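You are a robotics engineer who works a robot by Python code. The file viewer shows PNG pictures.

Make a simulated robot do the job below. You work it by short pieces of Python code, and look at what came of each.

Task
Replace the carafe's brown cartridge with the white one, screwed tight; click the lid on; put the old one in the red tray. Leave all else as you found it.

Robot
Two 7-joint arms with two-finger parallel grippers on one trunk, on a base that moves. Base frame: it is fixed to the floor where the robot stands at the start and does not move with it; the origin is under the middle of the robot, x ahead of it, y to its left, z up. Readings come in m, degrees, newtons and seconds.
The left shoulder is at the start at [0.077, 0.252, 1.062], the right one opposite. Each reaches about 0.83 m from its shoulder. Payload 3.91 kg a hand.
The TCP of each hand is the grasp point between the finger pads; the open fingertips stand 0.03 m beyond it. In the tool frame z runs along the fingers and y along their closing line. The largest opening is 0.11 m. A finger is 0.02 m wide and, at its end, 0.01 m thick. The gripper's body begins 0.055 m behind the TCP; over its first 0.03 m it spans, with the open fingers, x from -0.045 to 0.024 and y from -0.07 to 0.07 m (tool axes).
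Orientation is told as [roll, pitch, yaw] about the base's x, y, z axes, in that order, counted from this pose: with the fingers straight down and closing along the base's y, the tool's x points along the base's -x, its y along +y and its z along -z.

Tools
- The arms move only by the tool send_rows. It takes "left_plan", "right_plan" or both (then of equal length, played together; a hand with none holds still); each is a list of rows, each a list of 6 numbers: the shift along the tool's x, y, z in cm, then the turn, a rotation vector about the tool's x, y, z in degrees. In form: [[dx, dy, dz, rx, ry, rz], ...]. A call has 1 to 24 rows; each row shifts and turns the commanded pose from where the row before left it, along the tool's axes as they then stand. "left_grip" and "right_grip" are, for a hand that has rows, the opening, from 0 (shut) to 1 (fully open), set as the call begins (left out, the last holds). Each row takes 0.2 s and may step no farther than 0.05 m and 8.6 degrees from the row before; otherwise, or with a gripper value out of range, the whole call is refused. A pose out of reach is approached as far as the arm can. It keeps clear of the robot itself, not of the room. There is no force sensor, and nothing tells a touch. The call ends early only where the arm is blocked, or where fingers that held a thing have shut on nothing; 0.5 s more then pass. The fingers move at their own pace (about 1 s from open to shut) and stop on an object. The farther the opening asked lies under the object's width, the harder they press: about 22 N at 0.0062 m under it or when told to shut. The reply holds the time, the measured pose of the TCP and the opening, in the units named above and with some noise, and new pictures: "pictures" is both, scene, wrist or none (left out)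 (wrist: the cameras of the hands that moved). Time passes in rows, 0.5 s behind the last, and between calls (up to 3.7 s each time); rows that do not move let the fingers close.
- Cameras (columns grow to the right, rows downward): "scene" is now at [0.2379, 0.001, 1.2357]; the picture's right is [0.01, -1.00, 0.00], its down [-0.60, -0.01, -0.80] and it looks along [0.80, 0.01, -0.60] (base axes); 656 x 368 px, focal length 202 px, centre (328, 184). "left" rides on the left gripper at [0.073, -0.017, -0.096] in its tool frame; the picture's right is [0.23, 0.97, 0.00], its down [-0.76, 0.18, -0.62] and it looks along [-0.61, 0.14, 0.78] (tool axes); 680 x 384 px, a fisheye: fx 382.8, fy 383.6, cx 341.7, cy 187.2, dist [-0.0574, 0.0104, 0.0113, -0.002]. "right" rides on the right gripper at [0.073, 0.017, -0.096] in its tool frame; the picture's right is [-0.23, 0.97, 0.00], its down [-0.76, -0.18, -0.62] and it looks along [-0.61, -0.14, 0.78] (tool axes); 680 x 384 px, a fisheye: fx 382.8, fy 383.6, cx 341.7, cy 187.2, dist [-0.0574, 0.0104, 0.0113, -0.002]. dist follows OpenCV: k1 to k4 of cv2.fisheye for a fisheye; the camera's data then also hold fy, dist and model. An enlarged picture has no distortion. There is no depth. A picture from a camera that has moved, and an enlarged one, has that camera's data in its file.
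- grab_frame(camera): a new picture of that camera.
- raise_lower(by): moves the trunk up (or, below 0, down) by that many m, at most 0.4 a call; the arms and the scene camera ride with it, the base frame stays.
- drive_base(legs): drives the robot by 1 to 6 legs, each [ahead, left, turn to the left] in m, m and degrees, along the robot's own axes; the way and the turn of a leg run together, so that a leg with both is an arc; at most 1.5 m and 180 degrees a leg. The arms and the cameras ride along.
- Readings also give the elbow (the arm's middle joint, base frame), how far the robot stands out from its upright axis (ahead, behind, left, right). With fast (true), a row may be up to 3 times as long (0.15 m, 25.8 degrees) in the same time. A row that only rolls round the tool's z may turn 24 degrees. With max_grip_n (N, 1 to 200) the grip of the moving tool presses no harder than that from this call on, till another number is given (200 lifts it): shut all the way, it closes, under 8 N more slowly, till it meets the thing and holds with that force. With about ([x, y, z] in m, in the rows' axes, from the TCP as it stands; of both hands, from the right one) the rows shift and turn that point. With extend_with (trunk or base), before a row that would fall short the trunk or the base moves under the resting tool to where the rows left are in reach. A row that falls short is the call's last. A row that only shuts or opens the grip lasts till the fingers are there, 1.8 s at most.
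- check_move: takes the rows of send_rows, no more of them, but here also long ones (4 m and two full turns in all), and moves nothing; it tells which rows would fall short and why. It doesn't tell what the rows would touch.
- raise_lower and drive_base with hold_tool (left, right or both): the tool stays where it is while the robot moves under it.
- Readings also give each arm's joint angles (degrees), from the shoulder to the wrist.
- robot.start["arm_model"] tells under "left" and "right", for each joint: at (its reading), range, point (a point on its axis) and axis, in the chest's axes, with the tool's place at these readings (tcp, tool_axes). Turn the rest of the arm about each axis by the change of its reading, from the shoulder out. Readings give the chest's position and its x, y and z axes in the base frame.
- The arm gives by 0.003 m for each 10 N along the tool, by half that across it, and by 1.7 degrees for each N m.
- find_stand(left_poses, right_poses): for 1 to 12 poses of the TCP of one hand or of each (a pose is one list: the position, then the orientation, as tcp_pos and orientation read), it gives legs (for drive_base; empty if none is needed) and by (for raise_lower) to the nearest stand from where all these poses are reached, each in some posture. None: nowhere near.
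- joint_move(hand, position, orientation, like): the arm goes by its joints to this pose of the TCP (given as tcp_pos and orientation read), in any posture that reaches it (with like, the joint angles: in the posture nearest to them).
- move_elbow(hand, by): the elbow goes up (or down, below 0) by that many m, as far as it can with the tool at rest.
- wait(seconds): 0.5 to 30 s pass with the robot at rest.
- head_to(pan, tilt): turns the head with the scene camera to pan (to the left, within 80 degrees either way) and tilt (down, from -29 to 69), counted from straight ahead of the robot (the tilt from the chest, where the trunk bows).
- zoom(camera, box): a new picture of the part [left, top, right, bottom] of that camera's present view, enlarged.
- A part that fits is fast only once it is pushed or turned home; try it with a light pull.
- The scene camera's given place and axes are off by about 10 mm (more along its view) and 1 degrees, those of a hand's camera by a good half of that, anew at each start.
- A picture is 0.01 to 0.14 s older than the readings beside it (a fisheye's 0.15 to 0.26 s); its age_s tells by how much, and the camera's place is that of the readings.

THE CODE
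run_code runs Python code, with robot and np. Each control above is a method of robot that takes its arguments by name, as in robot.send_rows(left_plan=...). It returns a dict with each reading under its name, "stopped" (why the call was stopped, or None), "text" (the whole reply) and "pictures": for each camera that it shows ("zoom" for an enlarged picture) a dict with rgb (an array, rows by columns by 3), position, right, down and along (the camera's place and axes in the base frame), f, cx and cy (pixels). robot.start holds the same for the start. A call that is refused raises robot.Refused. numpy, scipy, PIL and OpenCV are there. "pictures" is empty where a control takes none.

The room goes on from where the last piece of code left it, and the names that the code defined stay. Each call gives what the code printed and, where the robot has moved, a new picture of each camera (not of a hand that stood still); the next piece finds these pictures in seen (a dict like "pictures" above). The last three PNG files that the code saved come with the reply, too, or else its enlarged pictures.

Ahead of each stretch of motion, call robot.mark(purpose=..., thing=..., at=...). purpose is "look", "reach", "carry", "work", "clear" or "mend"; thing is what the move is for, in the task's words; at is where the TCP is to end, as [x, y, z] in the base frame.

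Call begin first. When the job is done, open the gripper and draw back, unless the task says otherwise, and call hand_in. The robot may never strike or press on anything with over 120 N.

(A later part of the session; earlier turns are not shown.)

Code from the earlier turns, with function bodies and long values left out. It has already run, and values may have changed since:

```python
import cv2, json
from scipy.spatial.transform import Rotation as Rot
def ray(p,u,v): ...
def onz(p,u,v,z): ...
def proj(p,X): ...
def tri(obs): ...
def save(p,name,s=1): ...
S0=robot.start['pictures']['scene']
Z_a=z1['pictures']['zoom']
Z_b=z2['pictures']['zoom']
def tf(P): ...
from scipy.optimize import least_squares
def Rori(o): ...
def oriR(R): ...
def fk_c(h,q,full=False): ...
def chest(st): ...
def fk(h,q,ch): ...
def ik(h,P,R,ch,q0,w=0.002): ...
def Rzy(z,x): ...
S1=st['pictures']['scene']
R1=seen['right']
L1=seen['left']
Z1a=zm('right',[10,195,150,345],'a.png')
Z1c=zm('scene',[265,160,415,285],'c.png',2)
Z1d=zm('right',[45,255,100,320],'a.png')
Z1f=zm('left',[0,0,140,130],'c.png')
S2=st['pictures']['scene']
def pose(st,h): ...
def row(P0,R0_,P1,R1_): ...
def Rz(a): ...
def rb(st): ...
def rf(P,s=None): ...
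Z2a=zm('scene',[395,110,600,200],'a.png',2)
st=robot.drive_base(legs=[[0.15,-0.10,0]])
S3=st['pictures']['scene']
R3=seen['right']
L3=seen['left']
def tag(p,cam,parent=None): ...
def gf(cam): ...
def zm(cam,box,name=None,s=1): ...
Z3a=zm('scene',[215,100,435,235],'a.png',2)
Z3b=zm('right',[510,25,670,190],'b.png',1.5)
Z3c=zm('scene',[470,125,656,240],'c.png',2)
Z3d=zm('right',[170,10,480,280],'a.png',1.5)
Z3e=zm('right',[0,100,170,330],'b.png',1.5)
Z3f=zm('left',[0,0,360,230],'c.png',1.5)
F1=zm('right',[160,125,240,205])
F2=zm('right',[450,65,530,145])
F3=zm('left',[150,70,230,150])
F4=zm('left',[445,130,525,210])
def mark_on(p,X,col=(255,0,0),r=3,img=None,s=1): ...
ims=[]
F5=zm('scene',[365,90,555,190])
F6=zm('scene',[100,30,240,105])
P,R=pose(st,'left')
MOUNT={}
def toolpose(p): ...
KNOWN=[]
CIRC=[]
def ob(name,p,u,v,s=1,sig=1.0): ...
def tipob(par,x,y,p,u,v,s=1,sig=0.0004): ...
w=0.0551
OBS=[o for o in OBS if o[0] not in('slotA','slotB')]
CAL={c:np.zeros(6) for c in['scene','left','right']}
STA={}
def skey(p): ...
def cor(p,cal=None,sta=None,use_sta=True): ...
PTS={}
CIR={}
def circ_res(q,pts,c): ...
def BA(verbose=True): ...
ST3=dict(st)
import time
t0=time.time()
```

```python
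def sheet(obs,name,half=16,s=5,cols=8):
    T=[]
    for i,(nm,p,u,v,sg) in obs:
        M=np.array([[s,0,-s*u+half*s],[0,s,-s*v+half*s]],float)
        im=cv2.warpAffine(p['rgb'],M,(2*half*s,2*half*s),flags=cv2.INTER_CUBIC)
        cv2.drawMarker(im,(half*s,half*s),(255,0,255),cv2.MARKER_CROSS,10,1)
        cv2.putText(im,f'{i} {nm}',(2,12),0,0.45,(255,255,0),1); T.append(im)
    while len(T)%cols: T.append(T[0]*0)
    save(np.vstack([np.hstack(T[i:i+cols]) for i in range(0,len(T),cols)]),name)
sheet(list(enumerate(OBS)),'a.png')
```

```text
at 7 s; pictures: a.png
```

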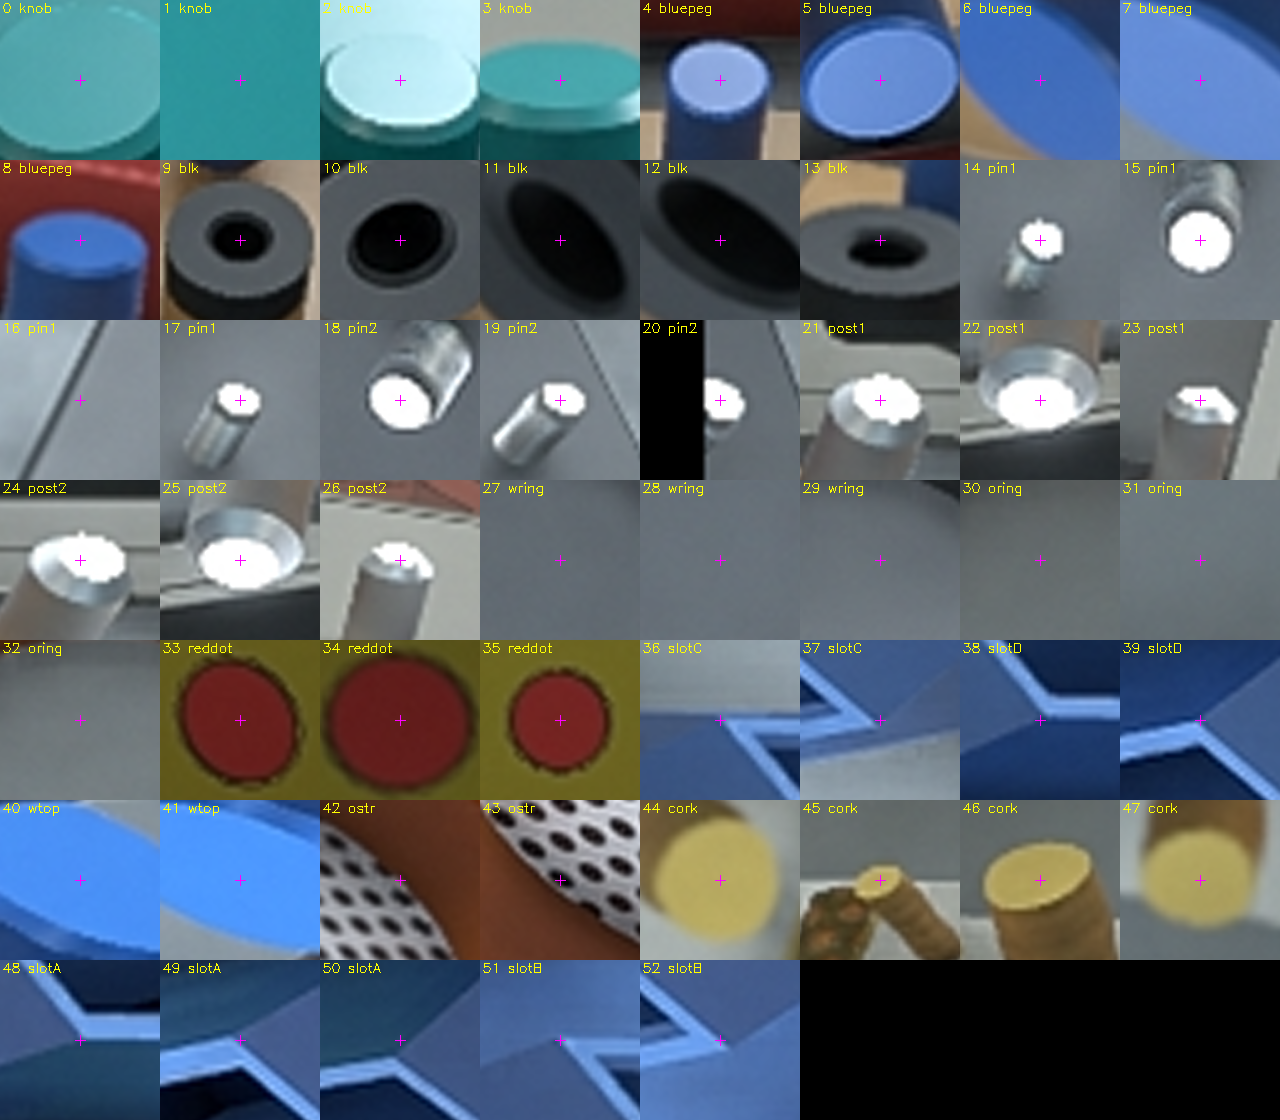

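```python
OBS=[o for i,o in enumerate(OBS) if i not in(16,)]
Ms=[]
for p,yaw in [(robot.start['pictures']['left'],0),(L1,-23.22),(L3,-23.34)]:
    Ms.append(Rori([0,0,yaw]).T@np.stack([p['right'],p['down'],p['along']],1))
for p,yaw in [(robot.start['pictures']['right'],0),(R1,-23.22),(R3,-23.34)]:
    Ms.append(np.diag([1,-1,1])@Rori([0,0,yaw]).T@np.stack([p['right'],p['down'],p['along']],1)@np.diag([-1,1,1]))
Mm=Rot.from_matrix(np.array(Ms)).mean().as_matrix()
print([np.degrees(Rot.from_matrix(M@Mm.T).as_rotvec()).round(2) for M in Ms]); print(Mm)
import inspect
OLD={skey(p) for p in [S0,S1,S2,R1,L1]}
def BA(verbose=True,only=None):
    names=sorted({o[0] for o in OBS}); cn=sorted({o[0] for o in CIRC})
    keys=sorted({skey(o[1]) for o in OBS}|{skey(o[1]) for o in CIRC}); cams=['scene','left','right']
    for nme in names:
        if nme not in PTS: PTS[nme]=tri([(cor(o[1]),o[2],o[3]) for o in OBS if o[0]==nme])[0]
    x0=np.concatenate([CAL[c] for c in cams]+[STA.get(k,np.zeros(6)) for k in keys]+[PTS[k] for k in names]+[CIR[k] for k in cn])
    def un(x):
        cal={c:x[6*i:6*i+6] for i,c in enumerate(cams)}; o=18
        sta={k:x[o+6*i:o+6*i+6] for i,k in enumerate(keys)}; o+=6*len(keys)
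        pts={k:x[o+3*i:o+3*i+3] for i,k in enumerate(names)}; o+=3*len(names)
        cir={k:x[o+4*i:o+4*i+4] for i,k in enumerate(cn)}
        return cal,sta,pts,cir
    def f(x):
        cal,sta,pts,cir=un(x); r=[]; cache={}
        def cq(p):
            if id(p) not in cache: cache[id(p)]=cor(p,cal,sta)
            return cache[id(p)]
        for nme,p,u,v,sg in OBS: r.append((proj(cq(p),pts[nme])[0]-[u,v])/sg)
        for X,p,u,v,sg in KNOWN:
            q=cor(p,cal,sta,p['cam']=='scene'); r.append((proj(q,X)[0]-[u,v])/p['f']*((X-q['position'])@q['along'])/sg)
        for nme,p,pp,sg in CIRC: r.append(circ_res(cq(p),pp,cir[nme])/sg)
        for c in cams: r.append(cal[c]/(np.r_[.01,.01,.015,[.017]*3] if c=='scene' else np.r_[.005,.005,.008,[.01]*3]))
        for k in keys: r.append(sta[k]/np.r_[[.0006]*3,[.0015]*3]/(4 if k in OLD else 1))
        return np.concatenate(r)
    r=least_squares(f,x0,loss='soft_l1',x_scale=0.01,max_nfev=25)
    cal,sta,pts,cir=un(r.x); CAL.update(cal);STA.update(sta);PTS.update(pts);CIR.update(cir)
    if verbose:
        sd=un(np.sqrt(np.diag(np.linalg.inv(r.jac.T@r.jac))))
        print('cost',r.cost,len(r.fun)-len(x0))
        for c in cams: print(c,cal[c][:3]*1000,np.degrees(cal[c][3:]),'sd',sd[0][c][:3]*1000)
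        for i,o in enumerate(OBS):
            if np.abs(r.fun[2*i:2*i+2]).max()>2.5: print('  big',i,o[0],o[1]['cam'],r.fun[2*i:2*i+2])
        print('tips',r.fun[2*len(OBS):2*len(OBS)+2*len(KNOWN)].round(1))
        for k in names:
            if only is None or k in only: print(k,pts[k],rf(pts[k],ST3),(sd[2][k]*1000).round(1))
        for k in cn: print(k,cir[k],rf(cir[k][:3],ST3),(sd[3][k]*1000).round(1))
def rays(q,pts):
    pts=np.asarray(pts,float)
    if q.get('dist') is not None:
        K=np.array([[q['f'],0,q['cx']],[0,q['fy'],q['cy']],[0,0,1.]]); xy=cv2.fisheye.undistortPoints(pts[None].copy(),K,np.array(q['dist'],float))[0]
    else: xy=(pts-[q['cx'],q['cy']])/q['f']
    D=xy[:,:1]*q['right']+xy[:,1:]*q['down']+q['along']; return D/np.linalg.norm(D,axis=1)[:,None]
def circ_res(q,pts,c):
    o=q['position']; D=rays(q,pts); t=(c[2]-o[2])/D[:,2]; X=o+D*t[:,None]
    dv=X[:,:2]-c[:2]; r=np.linalg.norm(dv,axis=1); nn=np.c_[dv/r[:,None],np.zeros(len(r))]
    tg=np.c_[-nn[:,1],nn[:,0],np.zeros(len(r))]; m=np.cross(D,tg); m/=np.linalg.norm(m,axis=1)[:,None]
    return (r-c[3])*np.abs((m*nn).sum(1))/t*q['f']
BA()
print({k:(v*1000).round(1) for k,v in STA.items()})
```

```text
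[array([ 0.05,  0.08, -0.09]), array([0.04, 0.01, 0.03]), array([-0.03,  0.07,  0.08]), array([-0.04, -0.07,  0.01]), array([-0.04, -0.09,  0.01]), array([ 0.01, -0.01, -0.03])]
[[ 0.228  -0.7616 -0.6066]
 [ 0.9737  0.1779  0.1426]
 [-0.0007 -0.6232  0.7821]]
cost 10.329021101173575 81
scene [-0.9316  7.4506 -9.0468] [ 0.3003 -0.3734 -0.1579] sd [1.4029 1.5802 1.02  ]
left [-0.9782  0.1185 -2.688 ] [-0.126   0.0345 -0.1031] sd [1.0184 1.0288 0.5725]
right [ 2.419   1.4026 -1.9016] [-0.4013  0.163  -0.2601] sd [0.6572 0.8399 0.5489]
tips [-0.2 -0.4  0.5  1.  -0.3 -0.3 -0.3 -0.   0.1 -0.3  0.2 -0.2  0.2 -0.4
 -0.7  0.8  0.3  0.1 -0.3 -0.8 -0.3  0.5  0.   0.   0.1 -0.6 -1.6  0.2]
blk [ 1.0293 -0.1313  0.806 ] [ 0.5385 -0.0342  0.806 ] [1.7 1.2 2.4]
bluepeg [ 1.0728 -0.1509  0.8154] [ 0.5862 -0.035   0.8154] [1.9 1.3 2.4]
cork [1.18   0.2447 0.8383] [0.5278 0.3707 0.8383] [1.8 1.3 2.4]
knob [ 0.9526 -0.0013  0.9617] [0.4165 0.0547 0.9617] [1.6 0.6 1.6]
oring [1.2145 0.0787 0.7888] [0.6253 0.2319 0.7888] [2.4 1.  2.6]
ostr [ 0.6946 -0.5156  0.7945] [ 0.3835 -0.5198  0.7945] [ 2.5 13.3 10.4]
pin1 [ 0.8739 -0.176   0.801 ] [ 0.4135 -0.1369  0.801 ] [1.4 1.7 3.8]
pin2 [ 0.8206 -0.3013  0.7997] [ 0.4143 -0.2731  0.7997] [1.3 3.5 4.7]
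post1 [ 0.9574 -0.2478  0.9334] [ 0.5186 -0.1697  0.9334] [1.6 1.6 1.9]
post2 [ 0.9357 -0.2992  0.9321] [ 0.5191 -0.2255  0.9321] [1.4 1.9 1.9]
reddot [1.2994 0.0575 0.8222] [0.7116 0.2461 0.8222] [3.7 1.1 3.1]
slotA [ 0.6445 -0.626   0.7969] [ 0.3813 -0.641   0.7969] [ 3.5 15.4  9.8]
slotB [ 0.6668 -0.614   0.8101] [ 0.397  -0.6211  0.8101] [ 3.3 17.5 11. ]
slotC [ 0.7242 -0.6552  0.7983] [ 0.466  -0.6362  0.7983] [ 2.4 29.2 17.6]
slotD [ 0.7043 -0.6464  0.798 ] [ 0.4443 -0.636   0.798 ] [ 2.7 23.8 14.6]
wring [ 0.8457 -0.2368  0.7959] [ 0.4118 -0.2039  0.7959] [1.4 2.4 4.1]
wtop [ 0.7702 -0.7195  0.8525] [ 0.5337 -0.677   0.8525] [ 2.2 39.9 18.8]
{('left', np.float64(0.9893), np.float64(0.3047), np.float64(1.1057)): array([ 0.4, -0.5, -0.3, -0. , -2.2, -1. ]), ('left', np.float64(1.0898), np.float64(0.1524), np.float64(1.1054)): array([ 0.1,  0.1,  0.2, -0.1, -0. ,  0.4]), ('right', np.float64(0.6611), np.float64(0.0657), np.float64(1.1465)): array([-0.4,  0.2, -0.3,  1.7,  0.8, -1.7]), ('right', np.float64(0.762), np.float64(-0.0858), np.float64(1.1457)): array([ 0.1,  0.3,  0.1,  0.2, -0.3,  0.1]), ('scene', np.float64(0.2379), np.float64(0.001), np.float64(1.2357)): array([-0.4, -0.6,  0.5,  2.4,  0.7, -4.4]), ('scene', np.float64(0.6468), np.float64(0.1805), np.float64(1.2027)): array([-0.1,  0.2,  0.4, -1.1,  0. , -0.4]), ('scene', np.float64(0.6676), np.float64(0.1727), np.float64(1.2356)): array([-0. , -0.1, -0.9,  0.4, -0.9, -3.9]), ('scene', np.float64(0.747), np.float64(0.028), np.float64(1.2026)): array([ 0. ,  0. , -0. ,  0.1, -0. ,  0.6])}
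at 7 s; pictures: none, as the robot has not moved
```

```python
MOUNT['left']=(MOUNT['left'][0],Mm); MOUNT['right']=(MOUNT['right'][0],np.diag([1,-1,1])@Mm@np.diag([-1,1,1]))
def circ(c,a0=0,a1=360,N=72):
    a=np.radians(np.linspace(a0,a1,N)); return np.c_[c[0]+c[3]*np.cos(a),c[1]+c[3]*np.sin(a),np.full(N,c[2])]
def over(p,curves,s=2,cols=[(255,0,0),(255,255,0),(0,255,0),(255,0,255),(0,128,255),(255,128,0),(255,255,255)]):
    im=cv2.resize(p['rgb'],None,fx=s,fy=s,interpolation=cv2.INTER_CUBIC).copy(); q=cor(p)
    for i,X in enumerate(curves):
        for u,v in proj(q,X):
            if abs(u)<5000 and abs(v)<5000: cv2.circle(im,(int(round((u+.5)*s-.5)),int(round((v+.5)*s-.5))),1,cols[i%len(cols)],-1)
    return im
K=PTS['knob'].copy(); cx,cy=K[:2]
def handle(az,r=0.086,z0=0.835,z1=0.917):
    d=np.array([np.cos(np.radians(az)),np.sin(np.radians(az)),0]); o=np.array([cx,cy,0])
    return np.vstack([np.linspace(o+d*.053+[0,0,z1],o+d*r+[0,0,z1],10),np.linspace(o+d*r+[0,0,z1],o+d*r+[0,0,z0],20),np.linspace(o+d*r+[0,0,z0],o+d*.053+[0,0,z0],10)])
cur=[circ([cx,cy,0.9617,0.011]),circ([cx,cy,0.941,0.013]),circ([cx,cy,0.94,0.0555]),circ([cx,cy,0.778,0.053]),handle(75)]
save(over(Z3a,cur),'a.png');save(np.hstack([over(Z3b,cur,1),over(Z1f,cur,1)]),'b.png');save(over(Z_a,cur),'c.png')
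```

```text
at 7 s; pictures: a.png, b.png, c.png
```

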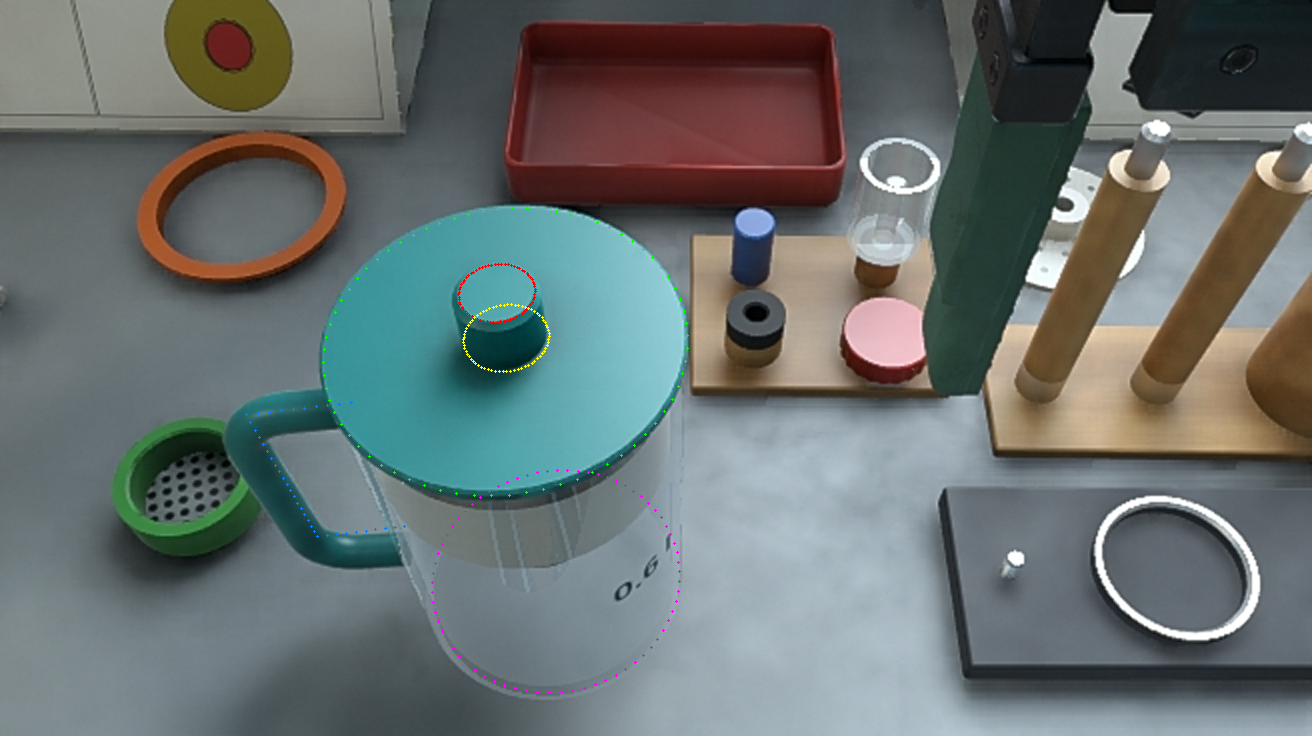

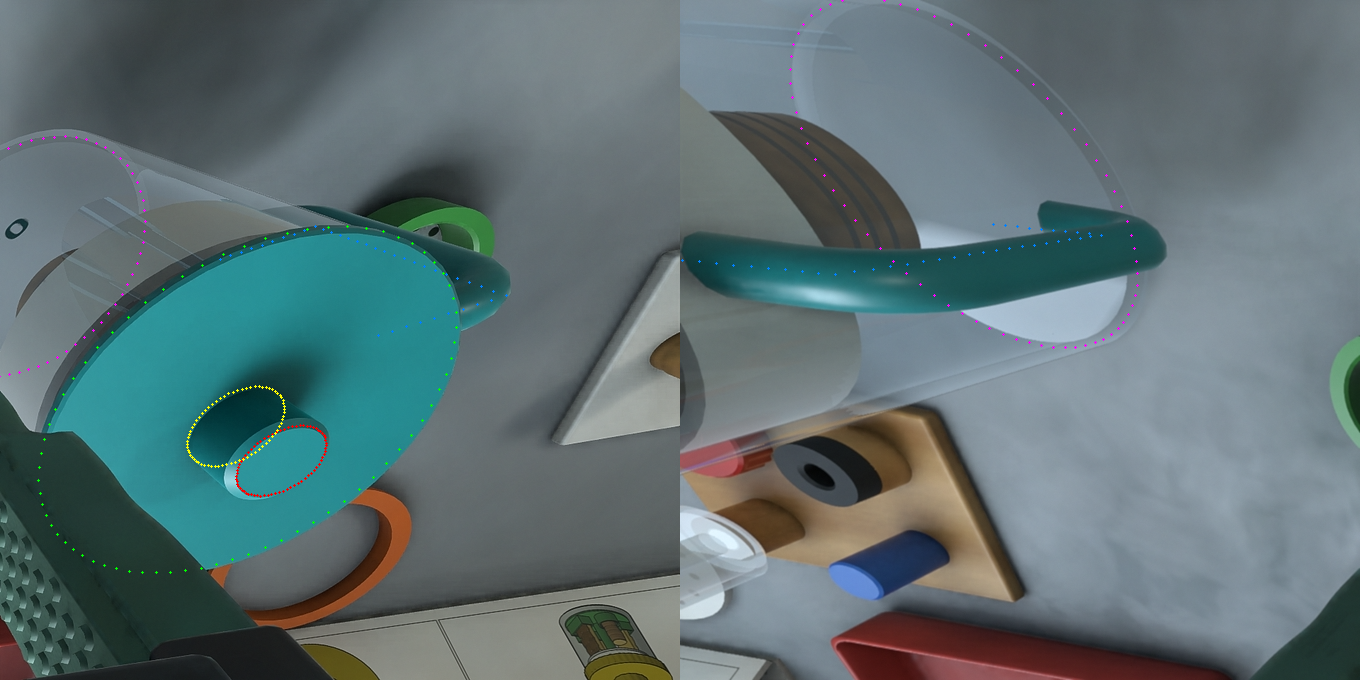

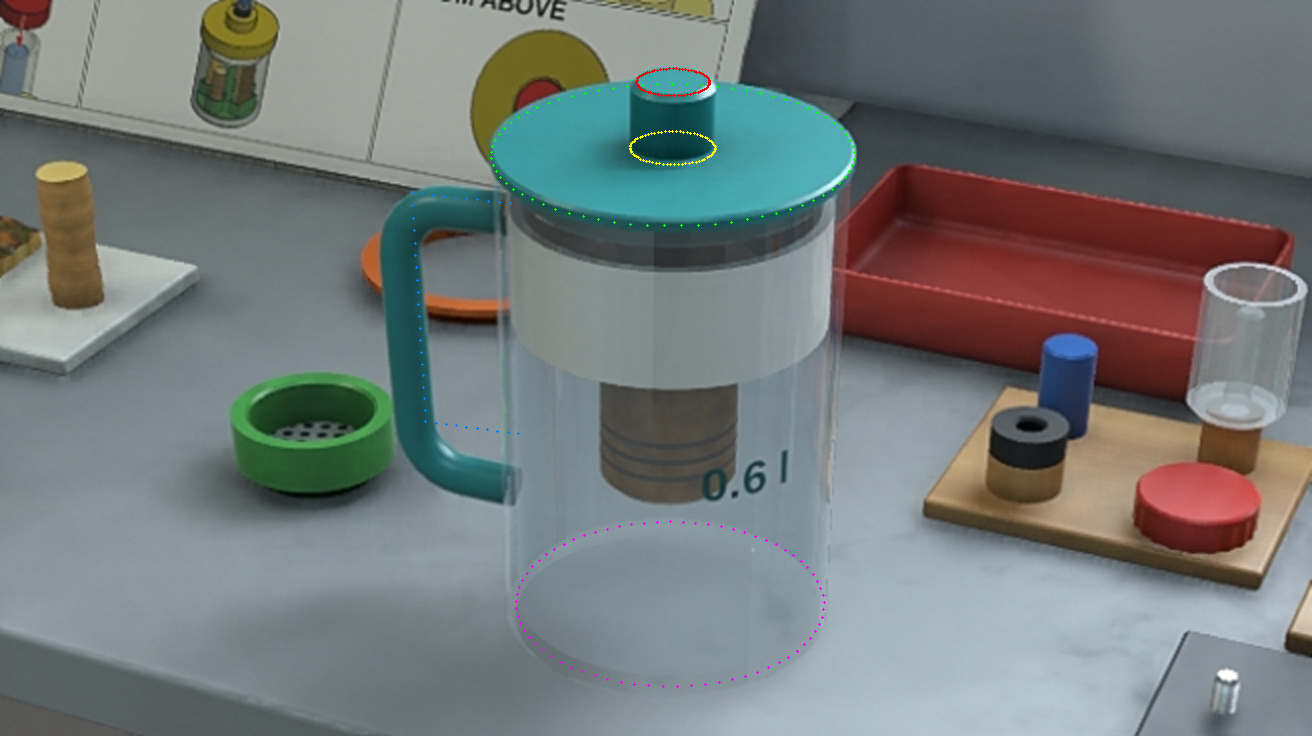

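```python
ZT=0.778
cur=[circ([cx,cy,0.922,0.05]),circ([cx,cy,0.884,0.05]),circ([cx,cy,0.828,0.0225]),circ([cx,cy,ZT,0.055]),handle(75,0.090,0.82,0.914)]
a=over(Z_a,cur)[:,300:950]; b_=over(Z1c,cur)[:,400:1050]
save(np.hstack([a,b_]),'a.png')
W=onz(cor(Z3c),800/2,305/2,ZT); print('white base',W,rf(W,ST3),onz(cor(Z3e),562/1.5,462/1.5,ZT),onz(cor(Z1d),480,200,ZT))
print(tri([(cor(Z3c),1093/2,141/2),(cor(Z1d),233,494),(cor(Z3e),392/1.5,624/1.5)]))
cur=[circ([*W[:2],ZT,0.0225]),circ([*W[:2],ZT+0.064,0.029]),circ([*W[:2],ZT+0.088,0.015])]
save(np.hstack([over(Z3c,cur)[:680,600:1250],over(Z1d,cur,1)]),'b.png')
B3,RB3=rb(ST3)
def wf(p): return B3+RB3@np.array(p,float)
def topview(p,z,x0=0.28,x1=0.82,y0=-0.3,y1=0.5,res=0.0007):
    xs=np.arange(x1,x0,-res); ys=np.arange(y1,y0,-res); X,Y=np.meshgrid(xs,ys,indexing='ij')
    Pw=np.c_[X.ravel(),Y.ravel(),np.full(X.size,z)]@RB3.T+B3
    uv=proj(cor(p),Pw).astype(np.float32).reshape(*X.shape,2)
    im=cv2.remap(p['rgb'],uv[...,0],uv[...,1],cv2.INTER_CUBIC)
    for x in np.arange(0.3,x1,0.05):
        r=int((x1-x)/res); cv2.line(im,(0,r),(im.shape[1],r),(90,90,0),1); cv2.putText(im,f'{x:.2f}',(0,r),0,0.4,(255,255,0),1)
    for y in np.arange(np.ceil(y0*20)/20,y1,0.05):
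        c=int((y1-y)/res); cv2.line(im,(c,0),(c,im.shape[0]),(90,90,0),1); cv2.putText(im,f'{y:.2f}',(c,12),0,0.4,(255,255,0),1)
    return im
im=topview(S3,ZT); cv2.circle(im,(int((0.5-0.115)/.0007),int((0.82-0.555)/.0007)),int(.0555/.0007),(0,255,255),1); save(im,'c.png')
J=onz(cor(S3),310/2,425/2,ZT); print('jar',rf(J,ST3)); 
for z in [0.9,0.92,0.94]: print(z,rf(onz(cor(S3),213/2,377/2,z),ST3))
```

```text
white base [ 0.7679 -0.6721  0.778 ] [ 0.5128 -0.6343  0.778 ] [ 0.7707 -0.6731  0.778 ] [ 0.7707 -0.6739  0.778 ]
(array([ 0.7693, -0.6854,  0.8685]), [0.001273921049884943, 0.00028032621488465246, 0.0010377230536243562])
jar [0.3964 0.4036 0.778 ]
0.9 [0.3877 0.3969 0.9   ]
0.92 [0.3758 0.3711 0.92  ]
0.94 [0.3639 0.3452 0.94  ]
at 7 s; pictures: a.png, b.png, c.png
```

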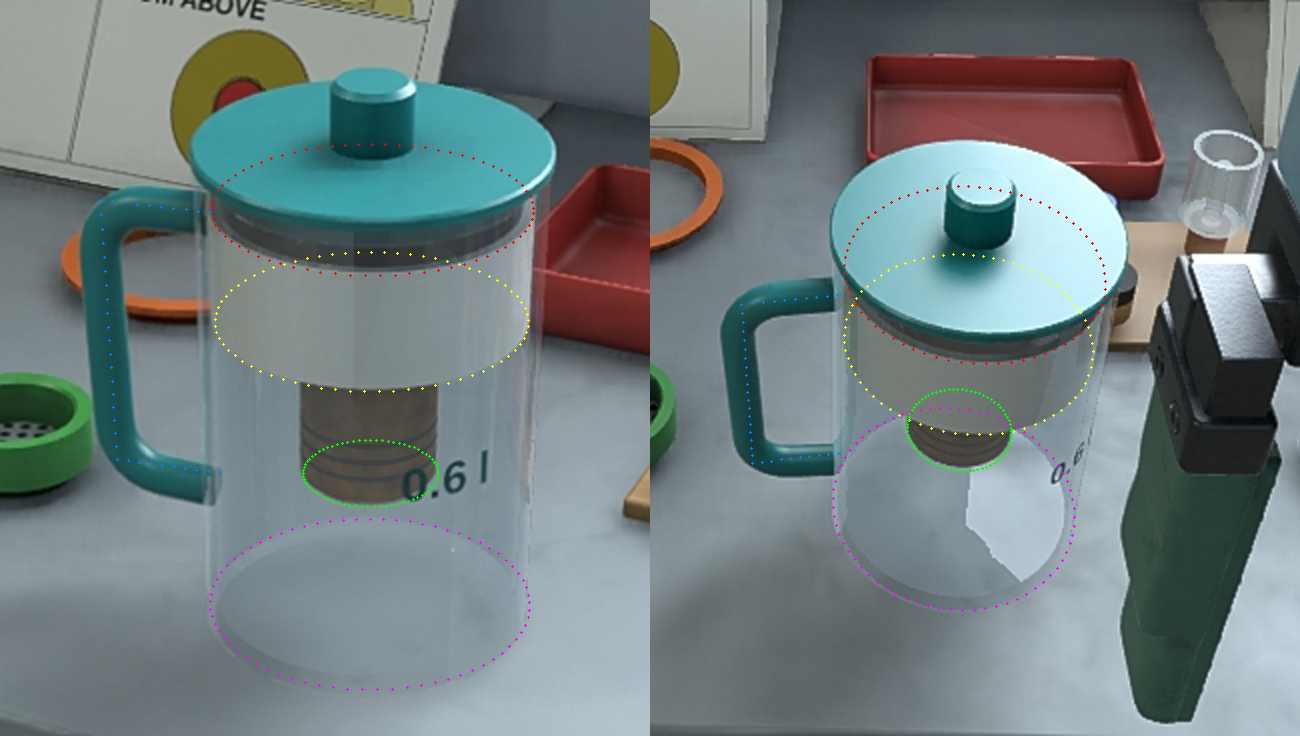

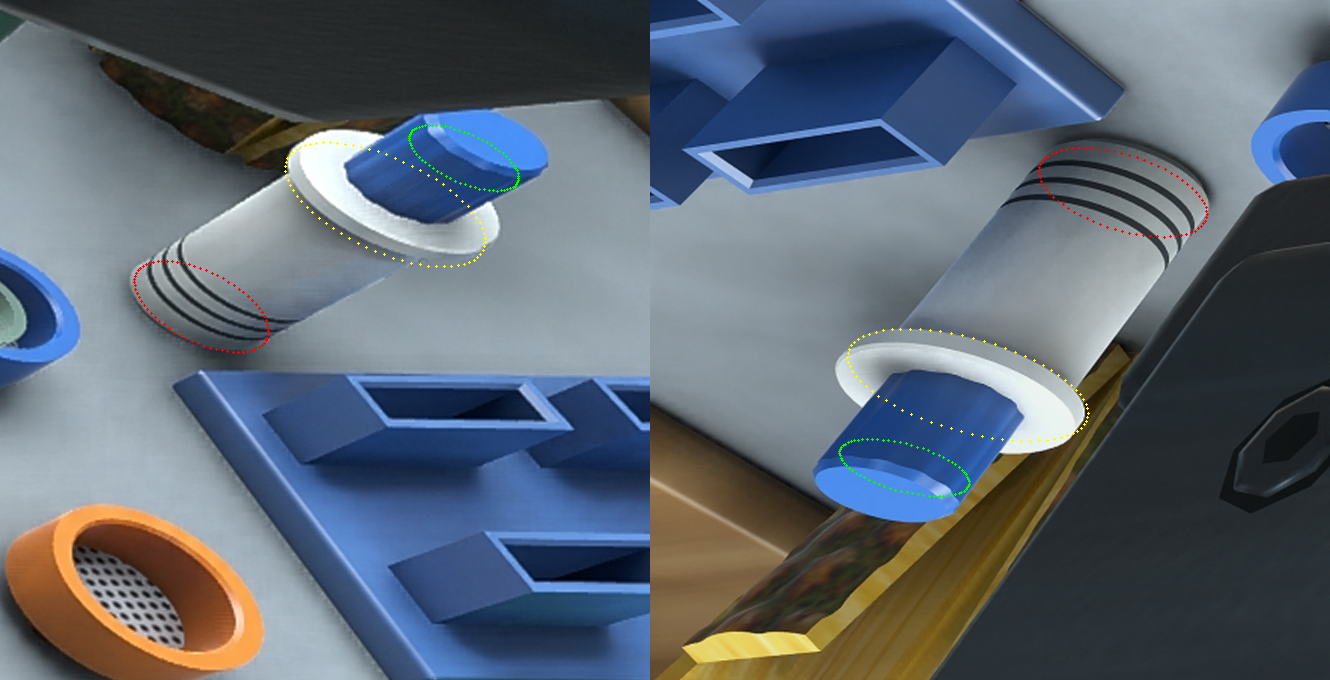

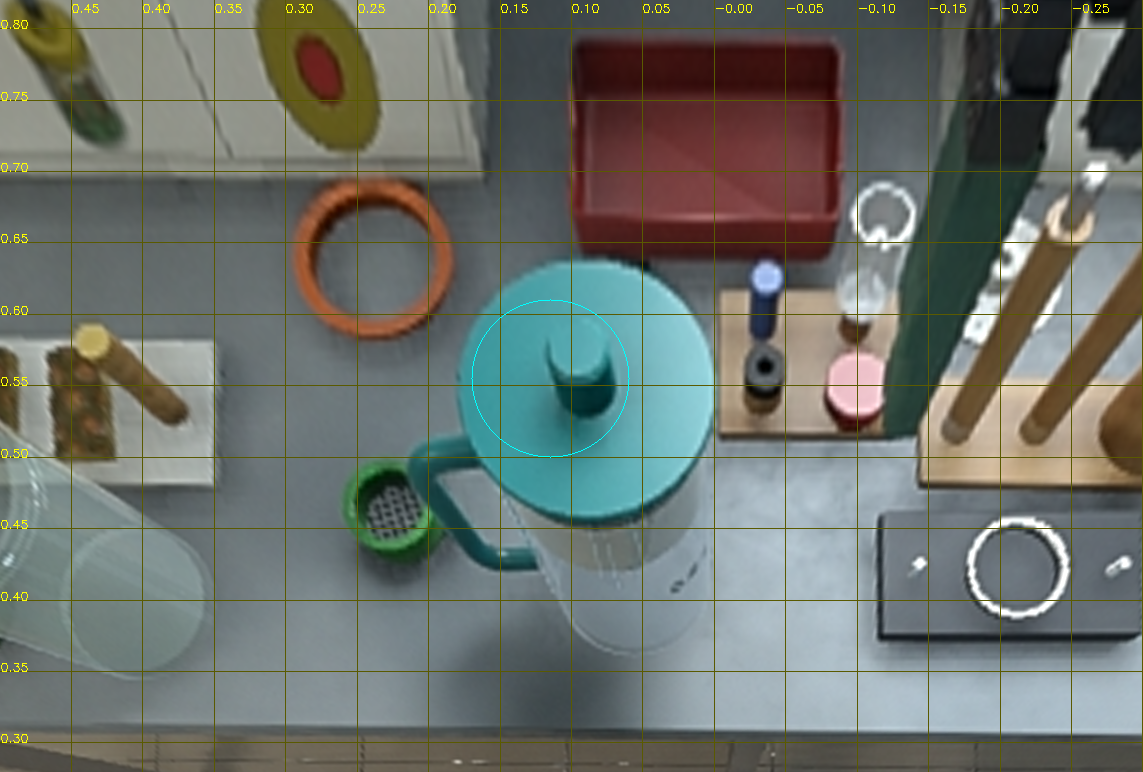

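```python
from scipy.spatial.transform import Slerp
from scipy.ndimage import gaussian_filter1d
HD=-23.34
CMD={'right':(np.array([0.8221,-0.1308,1.0497]),Rori([0,0,HD])),'left':(np.array([1.1634,0.1398,1.0090]),Rori([0,0,HD]))}
def Rv(yaw): return Rori([0,0,HD+yaw])   # vertical tool, yaw in the robot's frame
def dense(start,wps,blend=0.02,vmax=0.035,wmax=8.0):
    # wps: list of (P,R); returns finely sampled, corner-rounded path and its length in rows
    Ps=[start[0]]+[np.array(w[0],float) for w in wps]; Rs=Rot.from_matrix([start[1]]+[w[1] for w in wps])
    L=[max(np.linalg.norm(Ps[i+1]-Ps[i])/vmax,np.degrees((Rs[i].inv()*Rs[i+1]).magnitude())/wmax,1e-3) for i in range(len(wps))]
    s=np.r_[0,np.cumsum(L)]; N=600; u=np.linspace(0,s[-1],N)
    P=np.stack([np.interp(u,s,np.array(Ps)[:,k]) for k in range(3)],1); Q=Slerp(s,Rs)(u).as_quat()
    for i in range(1,N):
        if Q[i]@Q[i-1]<0: Q[i]=-Q[i]
    if len(wps)>1 and blend>0:
        sg=blend/vmax/(s[-1]/N)
        def sm(A):
            E=np.vstack([2*A[0]-A[:0:-1],A,2*A[-1]-A[-2::-1]]); return gaussian_filter1d(E,sg,axis=0)[N-1:2*N-1]
        P=sm(P);Q=sm(Q);Q/=np.linalg.norm(Q,axis=1)[:,None]
    return P,Q,s[-1]
def sample(P,Q,n,ramp=2):
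    v=np.minimum(1,np.minimum(np.arange(1,n+1),np.arange(n,0,-1))/(ramp+1)); f=np.cumsum(v)/v.sum()*(len(P)-1); ix=np.arange(len(P))
    out=[]
    for x in f:
        q=np.array([np.interp(x,ix,Q[:,k]) for k in range(4)])
        out.append((np.array([np.interp(x,ix,P[:,k]) for k in range(3)]),Rot.from_quat(q).as_matrix()))
    return out
def plan(n=None,ramp=2,blend=0.02,vmax=0.035,wmax=8.0,start=None,**hands):
    D={h:dense((start or CMD)[h],w,blend,vmax,wmax) for h,w in hands.items()}
    n=n or int(np.ceil(max(d[2] for d in D.values())+ramp))
    return {h:sample(d[0],d[1],n,ramp) for h,d in D.items()}
def torows(h,poses,start=None):
    cur=start or CMD[h]; out=[]
    for p in poses: out.append([float(round(x,5)) for x in row(*cur,*p)]); cur=p
    return out
def check(pl):
    kw={}
    for h,ps in pl.items():
        k=int(np.ceil(len(ps)/24)); sub=ps[::-1][::k][::-1]; kw[h+'_plan']=torows(h,sub)
    print(len(ps),'rows:',robot.check_move(**kw)['text'])
LOG=[]
def report(s):
    for h in['left','right']:
        P,R=pose(s,h); d=P-CMD[h][0]
        print(h,'tcp',P,'err mm',(d*1000).round(1),'rot err',np.degrees(Rot.from_matrix(R@CMD[h][1].T).as_rotvec()).round(1),'w',s[h+'_grip_width'],'q',s[h+'_joint angles'],'elbow',rf(s[h+'_elbow'],ST3).round(3))
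    print('t',s['t'],'stopped',s['stopped'],'chest',s['chest position'])
def go(pl,grip={},**kw):
    global st
    n=len(next(iter(pl.values()))); k=int(np.ceil(n/24)); cuts=np.linspace(0,n,k+1).round().astype(int)
    for a,b in zip(cuts[:-1],cuts[1:]):
        args={h+'_plan':torows(h,ps[a:b]) for h,ps in pl.items()}
        if a==0: args.update({h+'_grip':float(g) for h,g in grip.items()})
        st=robot.send_rows(**args,**kw)
        for h,ps in pl.items(): CMD[h]=ps[b-1]
        LOG.append((dict(CMD),{k:v for k,v in st.items() if k!='pictures'}))
        if st['stopped']: print('STOPPED',st['text']); break
    report(st); return st
def Rside(az,tilt):
    a=np.radians(az+HD);t=np.radians(tilt); out=np.array([np.cos(a),np.sin(a),0])
    return Rzy(-out*np.cos(t)-np.array([0,0,np.sin(t)]),[0,0,-1])
HB=np.array([cx+0.09*np.cos(np.radians(75)),cy+0.09*np.sin(np.radians(75)),0.865])
RLg=Rside(110,30); PLg=HB-0.008*RLg[:,2]; PLpre=HB-0.065*RLg[:,2]
pl=plan(left=[(PLpre,RLg)],right=[(np.array([cx,cy,1.025]),Rv(8))])
check(pl)
q=st['left_joint angles']
for P,R in pl['left'][1::2]+[(PLg,RLg)]:
    q,e1,e2=ik('left',P,R,chest(st),q); pts=fk('left',q,chest(st))[2]
    print(rf(P,ST3),q.round(0),round(e1,4),'elbow',rf(pts[3],ST3),'wrist',rf(pts[5],ST3),'cam',rf(P+R@MOUNT['left'][0],ST3))
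```

```text
14 rows: every row is in reach
[0.54   0.2618 0.9997] [ 118.   46.  -62.   98.   89. -110.   46.] 0.0 elbow [0.3302 0.472  1.058 ] wrist [0.5261 0.2725 1.1889] cam [0.4588 0.2567 1.0904]
[0.5117 0.25   0.9811] [112.  53. -58. 112.  89. -99.  40.] 0.0 elbow [0.2964 0.5044 1.0379] wrist [0.4736 0.2853 1.1639] cam [0.419  0.2698 1.0578]
[0.4833 0.2381 0.9625] [105.  61. -55. 123.  88. -85.  32.] 0.0 elbow [0.2556 0.5329 1.0236] wrist [0.4275 0.301  1.133 ] cam [0.3863 0.2827 1.0214]
[0.455  0.2263 0.944 ] [ 97.  70. -54. 131.  88. -68.  21.] 0.0 elbow [0.2095 0.5566 1.0191] wrist [0.3888 0.3177 1.0968] cam [0.361  0.2937 0.9823]
[0.4267 0.2144 0.9254] [ 89.  78. -55. 137.  90. -50.   6.] 0.0 elbow [0.1657 0.5727 1.0254] wrist [0.3582 0.3334 1.0568] cam [0.3427 0.3012 0.9419]
[0.3983 0.2026 0.9068] [ 82.  84. -58. 140.  98. -34. -18.] 0.0 elbow [0.1355 0.5803 1.0339] wrist [0.336  0.3464 1.0142] cam [0.3309 0.3039 0.9017]
[0.3842 0.1966 0.8975] [ 78.  85. -60. 140. 107. -28. -35.] 0.0 elbow [0.127  0.5818 1.0354] wrist [0.3279 0.3513 0.9925] cam [0.327  0.3032 0.8822]
[0.4011 0.1502 0.869 ] [ 77.  73. -62. 138.  84. -29. -17.] 0.0 elbow [0.1754 0.5623 0.9839] wrist [0.3447 0.3049 0.964 ] cam [0.3439 0.2568 0.8537]
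at 7 s; pictures: scene
```

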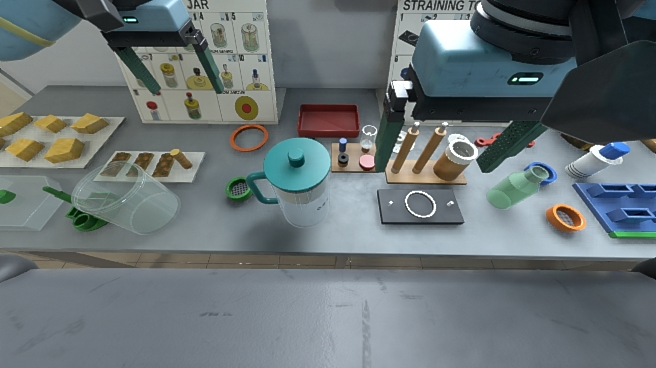

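```python
robot.mark(purpose='reach',thing="carafe's handle and lid",at=[float(cx),float(cy),0.975])
go(pl,grip={'left':0.42,'right':0.48});
```

```text
left tcp [0.9797 0.1418 0.8989] err mm [ 0.6 -0.1  1.4] rot err [-0.  -0.   0.2] w 0.0458 q [76.1, 85.0, -58.1, 139.8, 106.0, -27.8, -34.1] elbow [0.126 0.581 1.036]
right tcp [ 0.9503 -0.0016  1.0259] err mm [-2.3 -0.3  0.9] rot err [ 0.3  0.1 -0.3] w 0.0528 q [138.6, 4.7, -81.2, 94.0, -72.6, 98.4, -95.9] elbow [ 0.397 -0.248  1.161]
t 10.3 stopped None chest [0.6051, 0.0896, 1.0729]
at 10 s; pictures: scene, right, left
```

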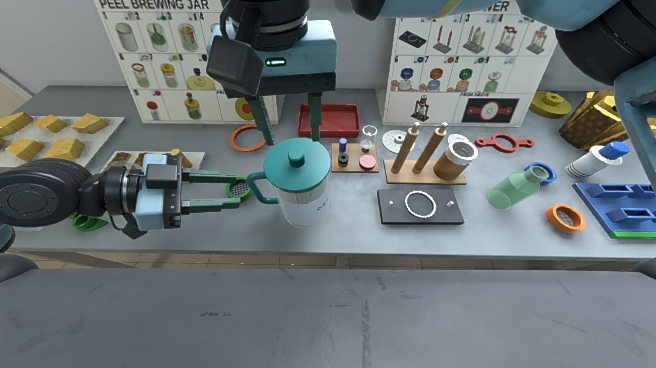

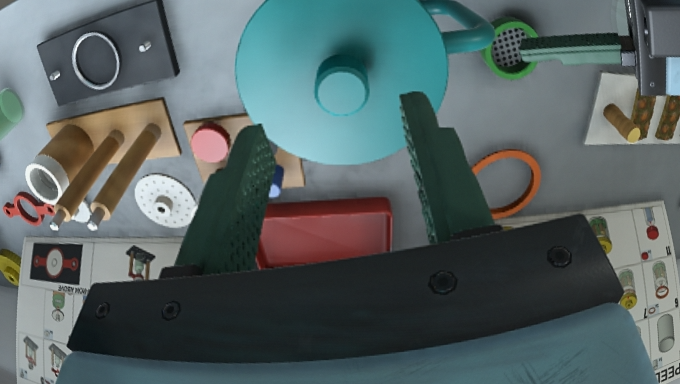

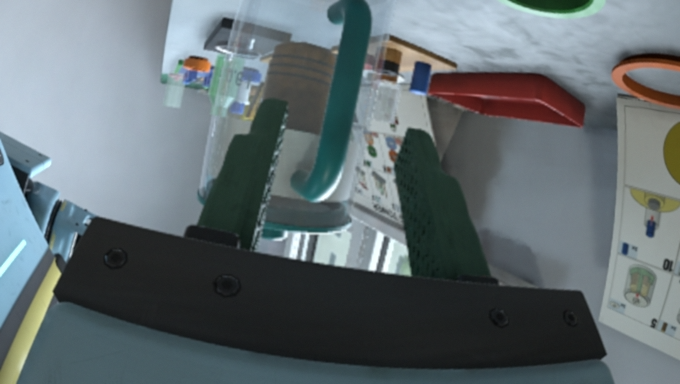

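```python
R4=tag(seen['right'],'right');L4=tag(seen['left'],'left');S4=tag(seen['scene'],'scene')
print(toolpose(R4)[0]-CMD['right'][0],oriR(toolpose(R4)[1]),toolpose(L4)[0]-CMD['left'][0],S4['position'])
Z4a=zm('right',[220,0,540,200]);Z4b=zm('left',[190,0,450,245])
cur=[circ([cx,cy,0.9617,0.011]),circ([cx,cy,0.942,0.013]),circ([cx,cy,0.94,0.0555]),circ([cx,cy,0.829,0.023]),handle(75,0.090,0.82,0.914),circ([cx,cy,0.885,0.05])]
save(over(Z4a,cur,1.5),'a.png');save(over(Z4b,cur,1.5),'b.png')
save(over(R4,[np.array(list(PTS.values()))],2),'c.png')
```

```text
[-0.0016  0.0009  0.0006] [  0.3805   0.2828 -15.5435] [-0.0007 -0.      0.0022] [0.7469 0.0283 1.2026]
at 10 s; pictures: a.png, b.png, c.png
```

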